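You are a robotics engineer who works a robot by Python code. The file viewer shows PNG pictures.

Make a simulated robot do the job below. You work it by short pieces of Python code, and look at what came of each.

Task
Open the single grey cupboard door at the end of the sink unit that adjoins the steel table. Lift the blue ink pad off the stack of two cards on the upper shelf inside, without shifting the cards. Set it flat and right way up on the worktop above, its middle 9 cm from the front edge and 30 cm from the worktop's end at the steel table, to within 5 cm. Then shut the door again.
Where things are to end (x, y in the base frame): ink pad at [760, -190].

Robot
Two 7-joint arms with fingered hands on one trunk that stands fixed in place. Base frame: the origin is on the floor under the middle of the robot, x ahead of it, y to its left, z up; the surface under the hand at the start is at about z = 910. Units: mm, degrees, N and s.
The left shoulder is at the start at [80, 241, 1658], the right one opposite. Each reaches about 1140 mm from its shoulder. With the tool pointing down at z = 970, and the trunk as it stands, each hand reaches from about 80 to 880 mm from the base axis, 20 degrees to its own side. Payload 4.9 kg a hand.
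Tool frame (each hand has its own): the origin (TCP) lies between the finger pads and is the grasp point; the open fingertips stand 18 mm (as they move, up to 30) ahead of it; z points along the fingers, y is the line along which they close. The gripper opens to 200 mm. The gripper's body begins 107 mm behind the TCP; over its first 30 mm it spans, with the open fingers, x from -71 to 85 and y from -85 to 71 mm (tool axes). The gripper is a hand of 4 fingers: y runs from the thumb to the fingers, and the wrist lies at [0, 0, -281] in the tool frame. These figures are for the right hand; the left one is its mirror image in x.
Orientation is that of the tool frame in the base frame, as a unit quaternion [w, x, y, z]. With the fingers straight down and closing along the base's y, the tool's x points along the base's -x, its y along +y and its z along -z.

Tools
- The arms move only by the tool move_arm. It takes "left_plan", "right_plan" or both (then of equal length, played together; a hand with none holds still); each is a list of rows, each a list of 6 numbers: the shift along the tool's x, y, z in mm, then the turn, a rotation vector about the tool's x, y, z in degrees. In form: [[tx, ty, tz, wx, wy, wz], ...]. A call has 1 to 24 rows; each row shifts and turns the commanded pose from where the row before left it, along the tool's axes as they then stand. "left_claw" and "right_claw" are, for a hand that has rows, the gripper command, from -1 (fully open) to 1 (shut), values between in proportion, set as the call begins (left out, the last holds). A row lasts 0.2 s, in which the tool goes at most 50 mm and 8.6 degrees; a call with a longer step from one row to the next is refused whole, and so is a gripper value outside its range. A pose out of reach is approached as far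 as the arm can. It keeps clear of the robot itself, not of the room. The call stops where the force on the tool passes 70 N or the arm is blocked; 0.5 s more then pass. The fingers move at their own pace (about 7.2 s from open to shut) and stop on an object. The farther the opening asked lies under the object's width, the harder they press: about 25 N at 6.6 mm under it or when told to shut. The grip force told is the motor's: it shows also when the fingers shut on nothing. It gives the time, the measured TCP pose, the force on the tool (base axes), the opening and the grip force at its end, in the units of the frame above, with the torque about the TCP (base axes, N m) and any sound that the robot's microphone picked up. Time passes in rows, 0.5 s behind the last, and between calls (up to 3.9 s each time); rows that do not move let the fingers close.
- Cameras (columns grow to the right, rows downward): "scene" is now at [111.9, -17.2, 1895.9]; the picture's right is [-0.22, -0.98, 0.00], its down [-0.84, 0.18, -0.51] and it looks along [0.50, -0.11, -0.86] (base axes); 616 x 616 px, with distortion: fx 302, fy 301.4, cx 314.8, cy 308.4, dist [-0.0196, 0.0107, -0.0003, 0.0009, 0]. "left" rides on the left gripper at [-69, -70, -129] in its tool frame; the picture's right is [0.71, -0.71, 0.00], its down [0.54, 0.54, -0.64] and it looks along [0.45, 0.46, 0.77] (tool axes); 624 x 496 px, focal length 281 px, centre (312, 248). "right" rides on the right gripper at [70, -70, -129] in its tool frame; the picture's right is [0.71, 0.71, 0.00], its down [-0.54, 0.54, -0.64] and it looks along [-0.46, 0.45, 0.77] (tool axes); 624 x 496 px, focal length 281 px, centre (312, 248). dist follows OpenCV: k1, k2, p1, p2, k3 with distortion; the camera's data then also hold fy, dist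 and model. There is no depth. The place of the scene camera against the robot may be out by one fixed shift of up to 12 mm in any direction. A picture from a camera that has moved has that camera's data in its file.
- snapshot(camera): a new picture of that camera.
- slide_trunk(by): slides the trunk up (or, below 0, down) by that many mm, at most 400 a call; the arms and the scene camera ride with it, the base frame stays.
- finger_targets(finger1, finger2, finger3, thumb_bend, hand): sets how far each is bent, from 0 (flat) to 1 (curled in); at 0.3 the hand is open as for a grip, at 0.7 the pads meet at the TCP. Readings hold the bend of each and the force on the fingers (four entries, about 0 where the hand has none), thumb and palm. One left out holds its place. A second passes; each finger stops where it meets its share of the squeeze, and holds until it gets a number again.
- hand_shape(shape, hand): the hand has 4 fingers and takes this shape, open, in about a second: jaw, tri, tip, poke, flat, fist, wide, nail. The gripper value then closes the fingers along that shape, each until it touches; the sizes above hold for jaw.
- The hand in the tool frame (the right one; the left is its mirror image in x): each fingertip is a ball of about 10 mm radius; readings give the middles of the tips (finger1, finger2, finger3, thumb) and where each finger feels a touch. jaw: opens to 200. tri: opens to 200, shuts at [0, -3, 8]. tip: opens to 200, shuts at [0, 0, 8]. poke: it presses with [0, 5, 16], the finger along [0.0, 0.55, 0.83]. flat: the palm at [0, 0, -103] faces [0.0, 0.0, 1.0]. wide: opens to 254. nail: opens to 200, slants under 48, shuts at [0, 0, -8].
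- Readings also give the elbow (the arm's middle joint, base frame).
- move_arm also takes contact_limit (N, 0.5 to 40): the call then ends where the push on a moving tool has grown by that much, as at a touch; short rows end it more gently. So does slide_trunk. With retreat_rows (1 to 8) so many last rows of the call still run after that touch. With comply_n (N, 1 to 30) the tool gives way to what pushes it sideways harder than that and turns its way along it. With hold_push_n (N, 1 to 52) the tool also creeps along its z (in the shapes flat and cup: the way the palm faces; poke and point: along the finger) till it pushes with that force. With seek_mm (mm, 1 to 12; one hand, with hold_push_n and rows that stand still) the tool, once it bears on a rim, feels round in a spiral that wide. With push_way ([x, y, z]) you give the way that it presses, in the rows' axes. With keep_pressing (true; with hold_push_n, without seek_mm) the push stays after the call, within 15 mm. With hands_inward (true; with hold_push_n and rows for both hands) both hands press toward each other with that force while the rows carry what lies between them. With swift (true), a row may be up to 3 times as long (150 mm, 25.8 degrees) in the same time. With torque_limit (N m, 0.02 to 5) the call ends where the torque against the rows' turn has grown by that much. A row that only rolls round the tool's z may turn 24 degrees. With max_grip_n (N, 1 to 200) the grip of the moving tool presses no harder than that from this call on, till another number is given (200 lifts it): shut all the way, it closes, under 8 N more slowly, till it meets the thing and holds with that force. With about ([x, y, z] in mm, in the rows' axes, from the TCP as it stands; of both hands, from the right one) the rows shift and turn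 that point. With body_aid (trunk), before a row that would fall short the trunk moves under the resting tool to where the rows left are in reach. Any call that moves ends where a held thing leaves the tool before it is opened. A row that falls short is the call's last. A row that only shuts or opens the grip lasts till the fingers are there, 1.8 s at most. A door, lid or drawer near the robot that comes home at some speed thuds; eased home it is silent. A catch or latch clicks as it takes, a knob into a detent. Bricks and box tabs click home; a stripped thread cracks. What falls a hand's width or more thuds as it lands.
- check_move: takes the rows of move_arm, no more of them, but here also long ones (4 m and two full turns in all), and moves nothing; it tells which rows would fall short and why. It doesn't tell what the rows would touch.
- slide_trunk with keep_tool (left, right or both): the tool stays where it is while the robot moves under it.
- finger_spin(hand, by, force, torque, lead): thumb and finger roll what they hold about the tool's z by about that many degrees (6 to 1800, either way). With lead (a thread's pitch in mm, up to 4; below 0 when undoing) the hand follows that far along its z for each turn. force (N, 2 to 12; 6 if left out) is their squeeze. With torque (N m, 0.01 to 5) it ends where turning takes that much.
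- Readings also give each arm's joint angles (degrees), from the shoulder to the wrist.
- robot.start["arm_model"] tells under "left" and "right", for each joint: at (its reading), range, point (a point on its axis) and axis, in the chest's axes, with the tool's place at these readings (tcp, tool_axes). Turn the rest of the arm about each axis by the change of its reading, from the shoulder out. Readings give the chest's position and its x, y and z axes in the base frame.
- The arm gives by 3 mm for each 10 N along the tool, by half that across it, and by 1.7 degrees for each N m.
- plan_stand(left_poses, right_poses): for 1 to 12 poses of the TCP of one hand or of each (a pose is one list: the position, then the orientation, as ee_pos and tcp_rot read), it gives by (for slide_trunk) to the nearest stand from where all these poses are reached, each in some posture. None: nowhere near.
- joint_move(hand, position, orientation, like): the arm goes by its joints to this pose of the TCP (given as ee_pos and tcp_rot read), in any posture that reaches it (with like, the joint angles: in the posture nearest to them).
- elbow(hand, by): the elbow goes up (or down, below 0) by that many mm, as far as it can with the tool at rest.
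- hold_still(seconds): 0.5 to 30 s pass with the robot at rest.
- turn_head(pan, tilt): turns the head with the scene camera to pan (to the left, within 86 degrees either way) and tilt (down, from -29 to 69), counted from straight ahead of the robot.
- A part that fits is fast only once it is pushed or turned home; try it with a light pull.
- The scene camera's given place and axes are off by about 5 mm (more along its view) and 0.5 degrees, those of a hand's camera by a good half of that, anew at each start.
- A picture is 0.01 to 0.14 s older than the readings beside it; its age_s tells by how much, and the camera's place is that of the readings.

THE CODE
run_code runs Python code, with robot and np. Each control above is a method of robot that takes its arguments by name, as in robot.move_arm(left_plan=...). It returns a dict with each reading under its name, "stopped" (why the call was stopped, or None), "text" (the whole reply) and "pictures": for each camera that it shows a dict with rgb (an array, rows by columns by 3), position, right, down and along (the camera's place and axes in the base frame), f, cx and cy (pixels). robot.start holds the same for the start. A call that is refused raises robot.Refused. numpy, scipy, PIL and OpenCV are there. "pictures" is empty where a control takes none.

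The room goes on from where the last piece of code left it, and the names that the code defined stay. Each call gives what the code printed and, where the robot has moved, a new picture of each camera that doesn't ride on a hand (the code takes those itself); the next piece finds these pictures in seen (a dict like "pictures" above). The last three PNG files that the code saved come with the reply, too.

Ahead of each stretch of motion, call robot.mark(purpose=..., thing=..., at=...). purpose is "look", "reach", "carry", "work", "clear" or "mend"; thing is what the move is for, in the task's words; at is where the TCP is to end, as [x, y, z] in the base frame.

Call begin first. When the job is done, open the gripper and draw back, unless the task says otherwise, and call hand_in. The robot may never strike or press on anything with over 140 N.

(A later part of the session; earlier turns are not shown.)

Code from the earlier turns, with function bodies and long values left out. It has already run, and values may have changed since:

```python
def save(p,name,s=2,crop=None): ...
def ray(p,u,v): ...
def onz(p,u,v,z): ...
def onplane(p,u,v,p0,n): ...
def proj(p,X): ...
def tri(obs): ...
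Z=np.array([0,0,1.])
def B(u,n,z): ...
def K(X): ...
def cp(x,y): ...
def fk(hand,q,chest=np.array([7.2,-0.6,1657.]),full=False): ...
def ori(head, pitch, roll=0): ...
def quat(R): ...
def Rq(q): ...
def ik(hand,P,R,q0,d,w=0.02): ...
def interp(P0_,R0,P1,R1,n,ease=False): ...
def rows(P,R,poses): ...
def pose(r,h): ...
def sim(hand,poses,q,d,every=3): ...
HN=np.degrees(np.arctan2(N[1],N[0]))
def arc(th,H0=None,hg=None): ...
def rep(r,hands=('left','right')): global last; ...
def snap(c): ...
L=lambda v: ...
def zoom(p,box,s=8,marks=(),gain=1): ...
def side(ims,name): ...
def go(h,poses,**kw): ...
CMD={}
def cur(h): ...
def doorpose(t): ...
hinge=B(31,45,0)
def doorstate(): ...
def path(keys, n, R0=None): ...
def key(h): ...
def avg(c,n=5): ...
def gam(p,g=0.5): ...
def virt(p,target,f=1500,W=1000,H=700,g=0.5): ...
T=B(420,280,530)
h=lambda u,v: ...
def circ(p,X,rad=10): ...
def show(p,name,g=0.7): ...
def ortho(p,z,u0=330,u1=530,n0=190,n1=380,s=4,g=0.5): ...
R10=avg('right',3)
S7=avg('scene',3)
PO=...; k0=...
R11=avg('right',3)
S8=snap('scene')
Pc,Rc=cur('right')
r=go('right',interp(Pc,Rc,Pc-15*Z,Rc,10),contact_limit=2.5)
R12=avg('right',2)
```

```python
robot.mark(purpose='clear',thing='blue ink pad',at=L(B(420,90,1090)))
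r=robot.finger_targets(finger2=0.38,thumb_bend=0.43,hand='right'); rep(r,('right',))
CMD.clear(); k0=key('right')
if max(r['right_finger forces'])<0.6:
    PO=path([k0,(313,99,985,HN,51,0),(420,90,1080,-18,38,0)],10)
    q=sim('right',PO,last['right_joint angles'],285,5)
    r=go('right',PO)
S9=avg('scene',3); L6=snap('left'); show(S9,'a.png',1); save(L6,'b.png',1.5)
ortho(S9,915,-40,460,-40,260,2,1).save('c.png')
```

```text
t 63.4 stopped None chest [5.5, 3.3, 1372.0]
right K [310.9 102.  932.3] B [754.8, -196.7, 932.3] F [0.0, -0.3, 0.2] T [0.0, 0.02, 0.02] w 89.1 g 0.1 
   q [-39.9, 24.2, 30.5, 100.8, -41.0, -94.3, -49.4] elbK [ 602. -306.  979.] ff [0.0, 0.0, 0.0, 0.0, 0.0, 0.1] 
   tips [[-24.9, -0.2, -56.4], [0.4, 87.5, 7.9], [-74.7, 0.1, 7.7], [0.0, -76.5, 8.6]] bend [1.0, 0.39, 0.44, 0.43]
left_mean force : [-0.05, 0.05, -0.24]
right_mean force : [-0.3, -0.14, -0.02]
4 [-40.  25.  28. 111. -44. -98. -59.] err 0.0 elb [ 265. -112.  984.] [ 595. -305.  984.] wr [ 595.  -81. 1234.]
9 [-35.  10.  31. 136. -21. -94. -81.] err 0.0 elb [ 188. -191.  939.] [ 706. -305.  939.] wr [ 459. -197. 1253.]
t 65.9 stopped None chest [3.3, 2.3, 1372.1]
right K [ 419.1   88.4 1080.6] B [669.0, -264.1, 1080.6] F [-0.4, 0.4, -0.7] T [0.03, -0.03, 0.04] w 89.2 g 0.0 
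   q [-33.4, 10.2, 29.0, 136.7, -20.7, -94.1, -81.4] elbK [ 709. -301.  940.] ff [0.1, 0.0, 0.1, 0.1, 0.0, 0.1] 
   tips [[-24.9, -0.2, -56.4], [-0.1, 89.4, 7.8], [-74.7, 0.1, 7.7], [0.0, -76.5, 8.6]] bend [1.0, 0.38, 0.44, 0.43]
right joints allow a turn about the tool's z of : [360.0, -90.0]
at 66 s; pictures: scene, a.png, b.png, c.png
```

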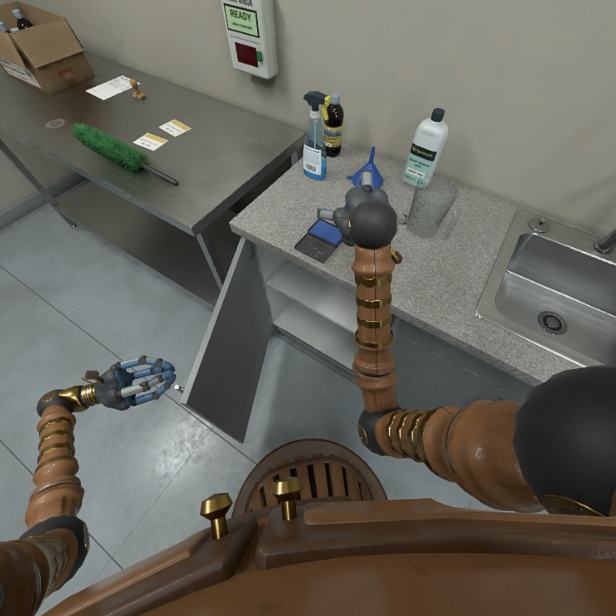

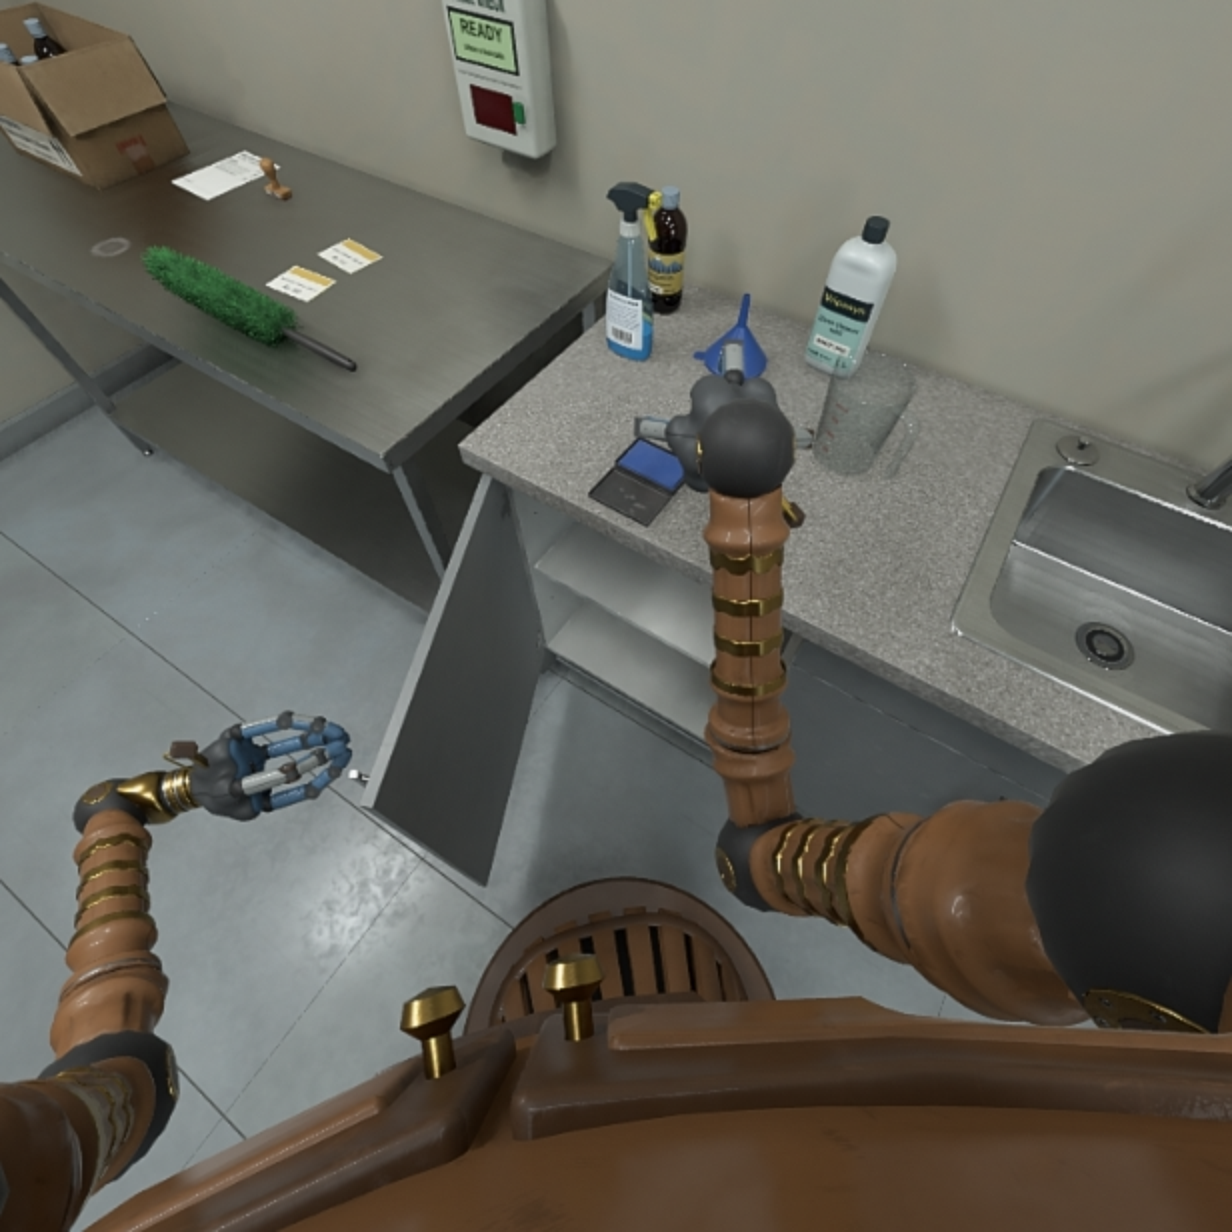

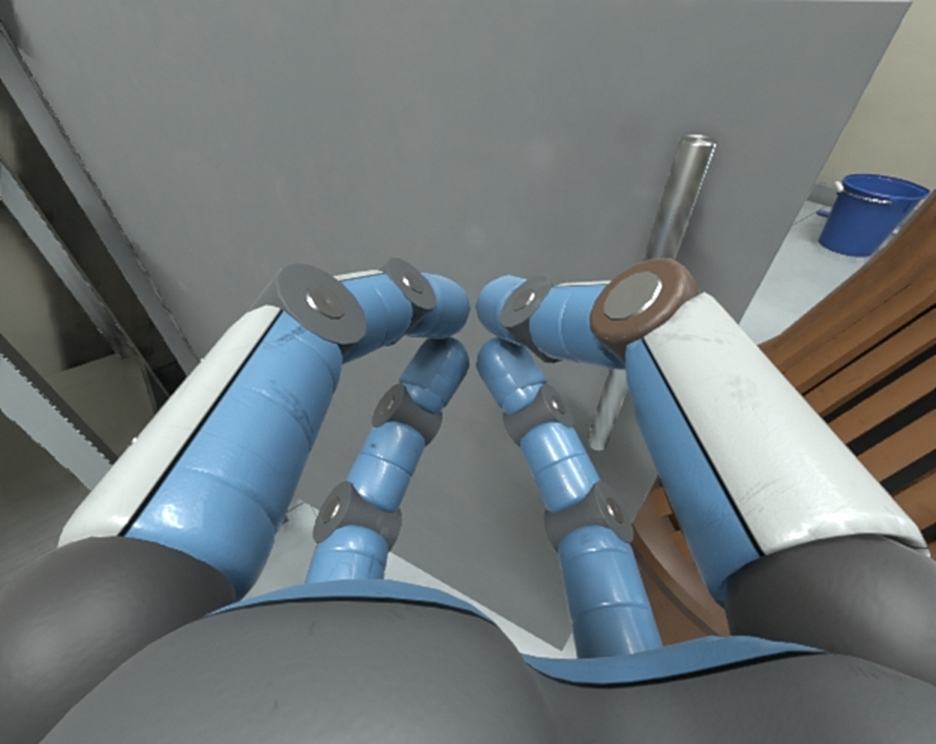

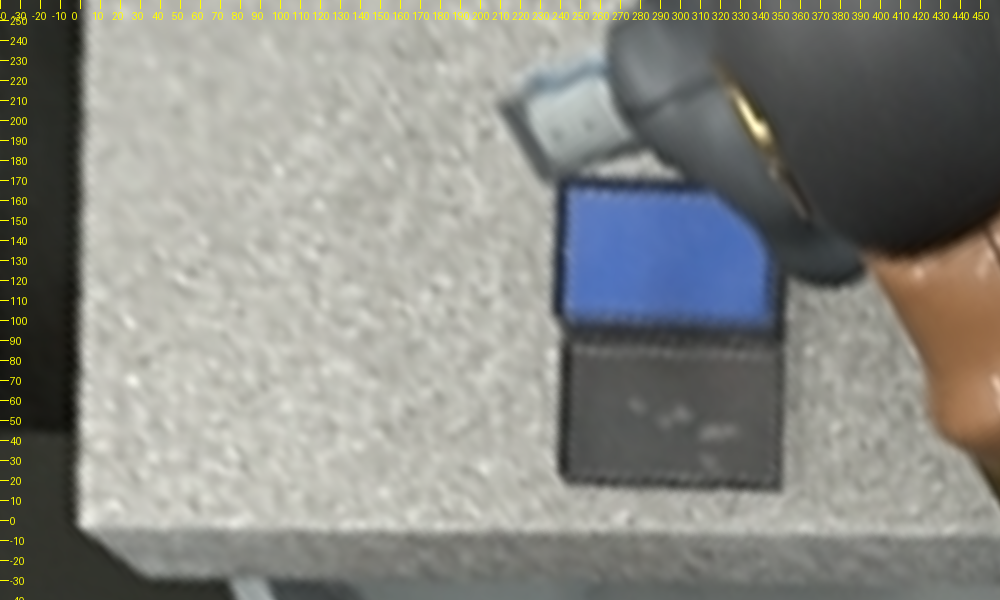

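```python
def pushpose(t):
    R=ori(-50-30*np.tanh(t/45),5,-45)
    return arc(t,B(466,27,765),hinge)-R@np.array([0,0,8.]),R
CMD.pop('left',None); print(key('left'))
PA=interp(*cur('left'),*pushpose(69),5,False)
ths=[67.5,66.3,65,63.3,61,58.3,55.3,52.3,49.3,46.3,43.3,40.3,37.3,34.3,31.5,29,26.8,25,23.7]
PA+= [pushpose(t) for t in ths]
PB=[pushpose(t) for t in [22.5,20.8,18.8,16.8,14.8,13,11.4,10,8.8,7.7,6.7,5.8,5,4.3,3.7,3.2]]
q=sim('left',PA+PB+[pushpose(0)],last['left_joint angles'],285,4)
print(robot.check_move(left_plan=rows(*cur('left'),PA))['text'])
```

```text
(np.float64(131.464329439781), np.float64(-456.99061268799466), np.float64(770.6), np.float64(-82.20632438457595), np.float64(2.9129031104565484), np.float64(-44.886658428548714))
3 [-82. -16.  99.  70.  99. -99.  28.] err 0.0 elb [104. 374. 944.] [ 363. -763.  944.] wr [455. 532. 789.]
7 [ -64.   -8.   87.   76.   91. -100.   30.] err 0.0 elb [ 91. 315. 929.] [ 414. -730.  929.] wr [442. 486. 790.]
11 [-48. -17.  54.  85. 101. -83.  30.] err 0.0 elb [ 31. 344. 938.] [ 435. -793.  938.] wr [413. 414. 790.]
15 [-44. -21.  36.  91. 104. -66.  30.] err 0.0 elb [  4. 348. 943.] [ 452. -815.  943.] wr [389. 319. 790.]
19 [-43. -20.  25.  93. 105. -51.  29.] err 0.0 elb [  6. 334. 939.] [ 460. -803.  939.] wr [377. 223. 790.]
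23 [-43. -17.  18.  92. 105. -40.  28.] err 0.0 elb [ 20. 316. 934.] [ 463. -781.  934.] wr [376. 158. 790.]
27 [-44. -14.  14.  90. 106. -32.  27.] err 0.0 elb [ 39. 294. 928.] [ 465. -752.  928.] wr [380. 101. 790.]
31 [-44.  -9.   9.  86. 110. -23.  23.] err 0.0 elb [ 63. 267. 924.] [ 468. -716.  924.] wr [387.  46. 790.]
35 [-44.  -6.   6.  83. 115. -18.  18.] err 0.0 elb [ 80. 248. 923.] [ 469. -690.  923.] wr [394.  12. 790.]
39 [-43.  -4.   5.  81. 120. -16.  14.] err 0.0 elb [ 92. 235. 923.] [ 470. -673.  923.] wr [400.  -9. 790.]
40 [-43.  -1.   3.  78. 129. -13.   5.] err 0.0 elb [107. 219. 924.] [ 471. -651.  924.] wr [408. -34. 790.]
every row is in reach
left fingertips at the last pose, as now bent (base frame): [[510.0, -99.0, 775.0], [509.0, -97.0, 752.0], [489.0, -108.0, 751.0], [490.0, -108.0, 775.0]]
at 66 s; pictures: scene
```

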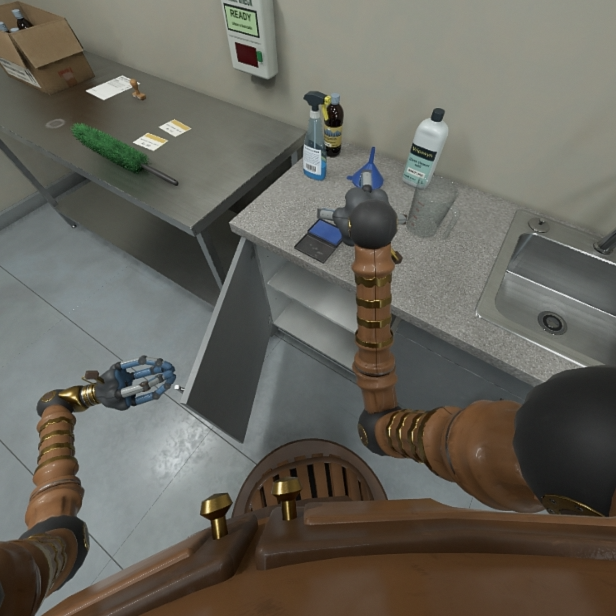

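```python
robot.mark(purpose='work',thing='grey cupboard door',at=L(pushpose(0)[0]))
r=go('left',PA,right_plan=[[0]*6]*len(PA),right_claw=-1)
if not r['stopped'] and np.linalg.norm(r['left_contact_force'])<15:
    r=go('left',PB)
S10=snap('scene'); L7=snap('left'); save(S10,'a.png'); save(L7,'b.png',1.5)
```

```text
t 71.9 stopped None chest [3.9, 0.6, 1371.9]
left K [ 420.6 -153.7  764.2] B [495.9, -94.9, 764.2] F [0.0, -0.8, -0.4] T [-0.01, -0.01, 0.01] w 12.6 g 0.0 
   q [-40.8, -17.3, 16.3, 92.4, 103.2, -40.7, 29.5] elbK [ 467. -783.  936.] ff [0.1, 0.0, 0.0, 0.0, 0.1, 0.0] 
   tips [[-16.2, -0.3, 8.3], [-0.2, 16.5, 7.8], [17.2, -0.2, 9.3], [0.5, -15.1, 8.0]] bend [0.68, 0.68, 0.67, 0.67]
left joints allow a turn about the tool's z of : [200.0, -180.0]
right joints allow a turn about the tool's z of : [360.0, -90.0]
t 75.5 stopped None chest [4.4, -0.5, 1372.8]
left K [464.7  -4.8 764.2] B [570.7, -230.9, 764.2] F [0.6, -0.4, -1.0] T [0.0, 0.04, 0.01] w 12.6 g 0.1 
   q [-38.8, -3.9, 0.4, 81.0, 118.1, -15.6, 14.5] elbK [ 473. -676.  920.] ff [0.0, 0.0, 0.0, 0.1, 0.0, 0.1] 
   tips [[-16.2, -0.3, 8.3], [-0.2, 16.5, 7.8], [17.2, -0.2, 9.3], [0.5, -15.1, 8.0]] bend [0.68, 0.68, 0.67, 0.67]
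left joints allow a turn about the tool's z of : [190.0, -160.0]
heard : click
at 75 s; pictures: scene, a.png, b.png
```

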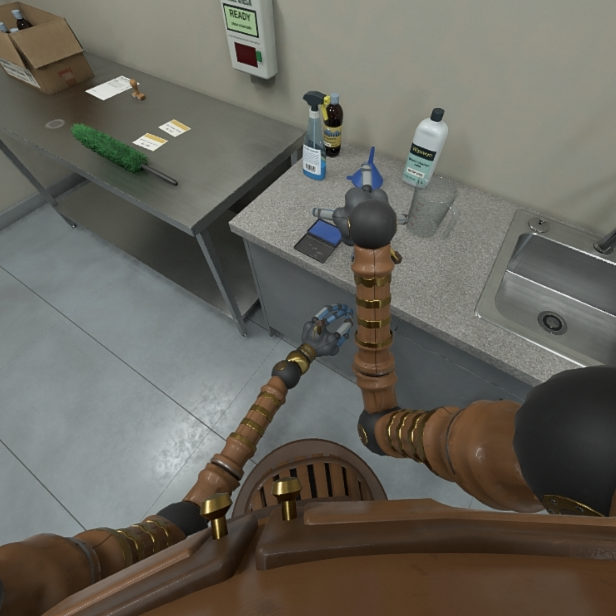

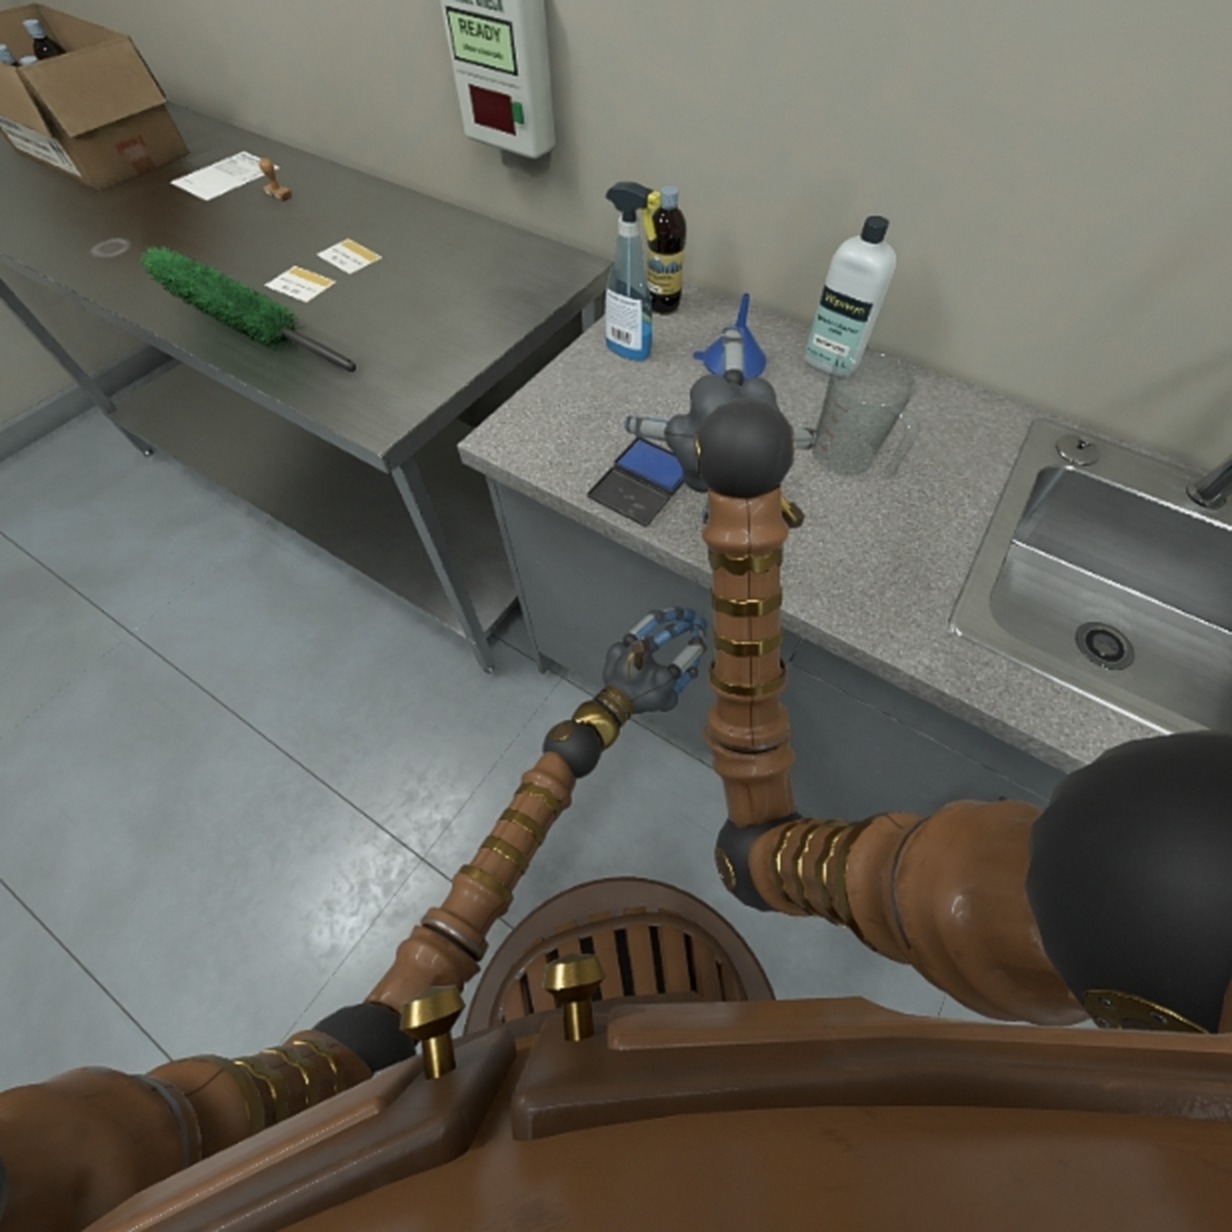

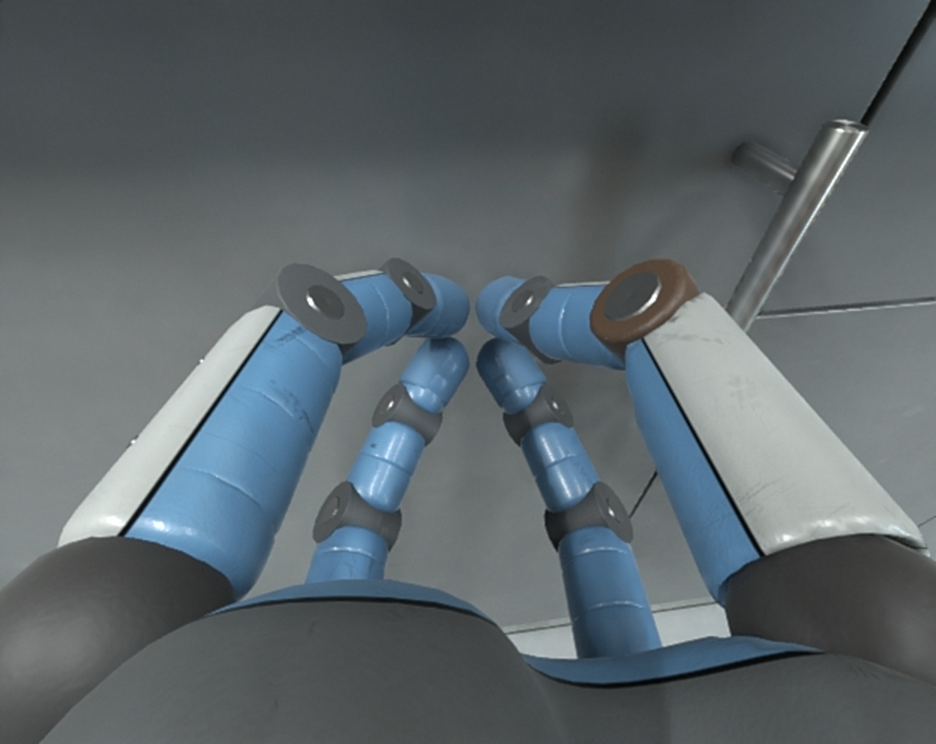

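```python
print('bar top predicted',(proj(L7,B(581.5,4,838))+.5)*1.5)
Pe=B(400,-210,790)
robot.mark(purpose='clear',thing='grey cupboard door',at=L(Pe))
r=go('left',interp(*cur('left'),Pe,ori(-45,10,-45),12,True),left_claw=-1)
S11=snap('scene'); L8=snap('left'); save(S11,'a.png')
zoom(L8,(0,0,624,496),2,[proj(L8,B(581.5,4,z)) for z in (668,837)]+[proj(L8,B(631,43,z)) for z in (728,167)]).save('b.png')
rep(r)
```

```text
bar top predicted [844.23  121.918]
t 78.8 stopped None chest [3.5, 0.4, 1372.0]
left K [ 402.7 -208.7  789.1] B [469.4, -43.5, 789.1] F [-0.6, 0.7, -0.3] T [0.0, 0.0, 0.03] w 199.9 g 0.0 
   q [-45.3, -30.4, 9.5, 107.7, 110.0, -9.1, 28.0] elbK [ 467. -877.  968.] ff [0.1, 0.1, 0.1, 0.0, 0.0, 0.1] 
   tips [[-110.0, 0.4, 7.6], [0.6, 109.0, 8.5], [109.8, 0.0, 7.8], [0.0, -109.7, 7.7]] bend [0.3, 0.3, 0.3, 0.3]
left joints allow a turn about the tool's z of : [210.0, -190.0]
t 78.8 stopped None chest [3.5, 0.4, 1372.0]
left K [ 402.7 -208.7  789.1] B [469.4, -43.5, 789.1] F [-0.6, 0.7, -0.3] T [0.0, 0.0, 0.03] w 199.9 g 0.0 
   q [-45.3, -30.4, 9.5, 107.7, 110.0, -9.1, 28.0] elbK [ 467. -877.  968.] ff [0.1, 0.1, 0.1, 0.0, 0.0, 0.1] 
   tips [[-110.0, 0.4, 7.6], [0.6, 109.0, 8.5], [109.8, 0.0, 7.8], [0.0, -109.7, 7.7]] bend [0.3, 0.3, 0.3, 0.3]
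right K [ 420.6   89.2 1080.3] B [668.5, -265.7, 1080.3] F [0.2, 0.6, -0.1] T [-0.04, 0.02, -0.01] w 198.9 g 0.1 
   q [-33.5, 10.3, 28.9, 136.5, -20.9, -94.2, -81.3] elbK [ 709. -303.  939.] ff [0.0, 0.0, 0.0, 0.0, 0.1, 0.0] 
   tips [[108.6, 0.4, 8.3], [-0.1, 109.7, 8.3], [-110.1, 0.2, 8.2], [-0.5, -109.5, 8.3]] bend [0.3, 0.3, 0.3, 0.29]
left joints allow a turn about the tool's z of : [210.0, -190.0]
at 79 s; pictures: scene, a.png, b.png
```

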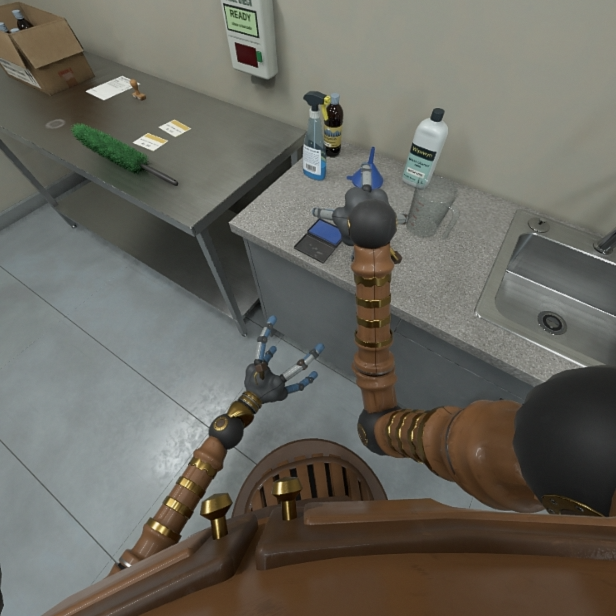

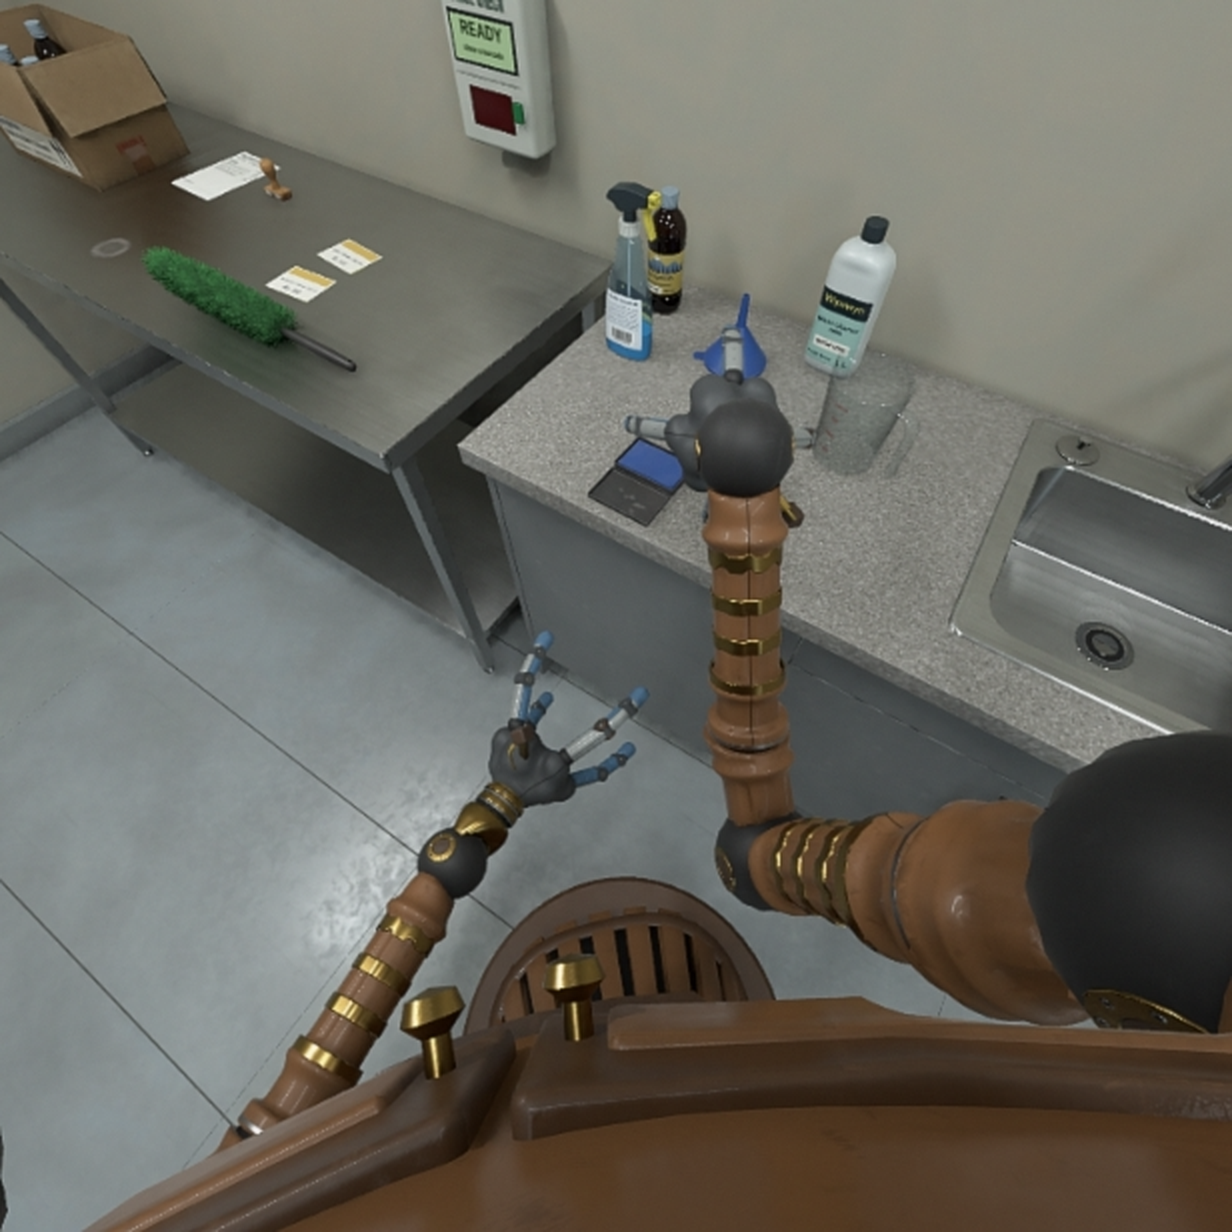

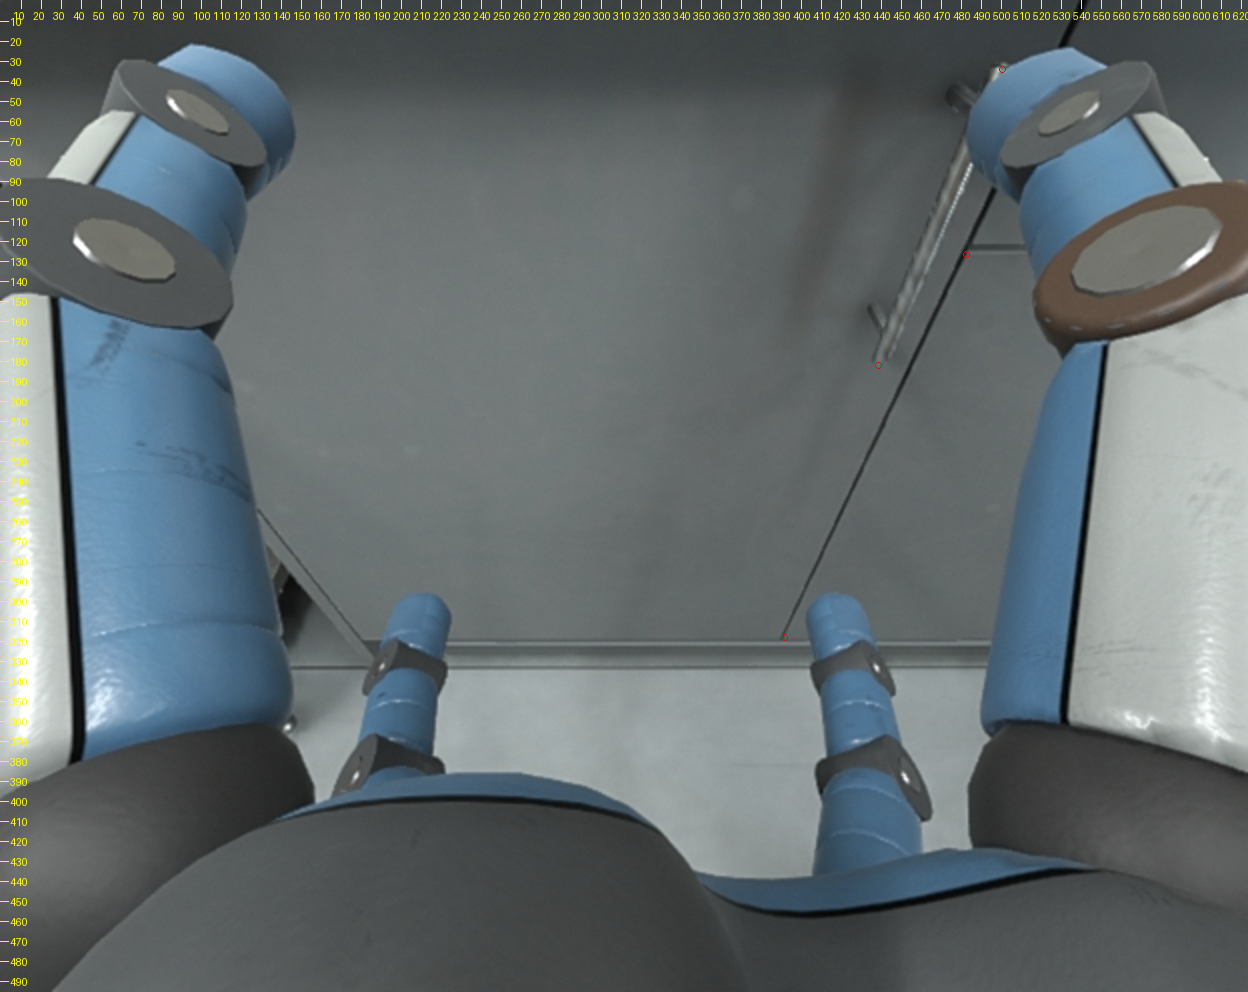

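Request:
hand_in()

```text
Handed in.
```

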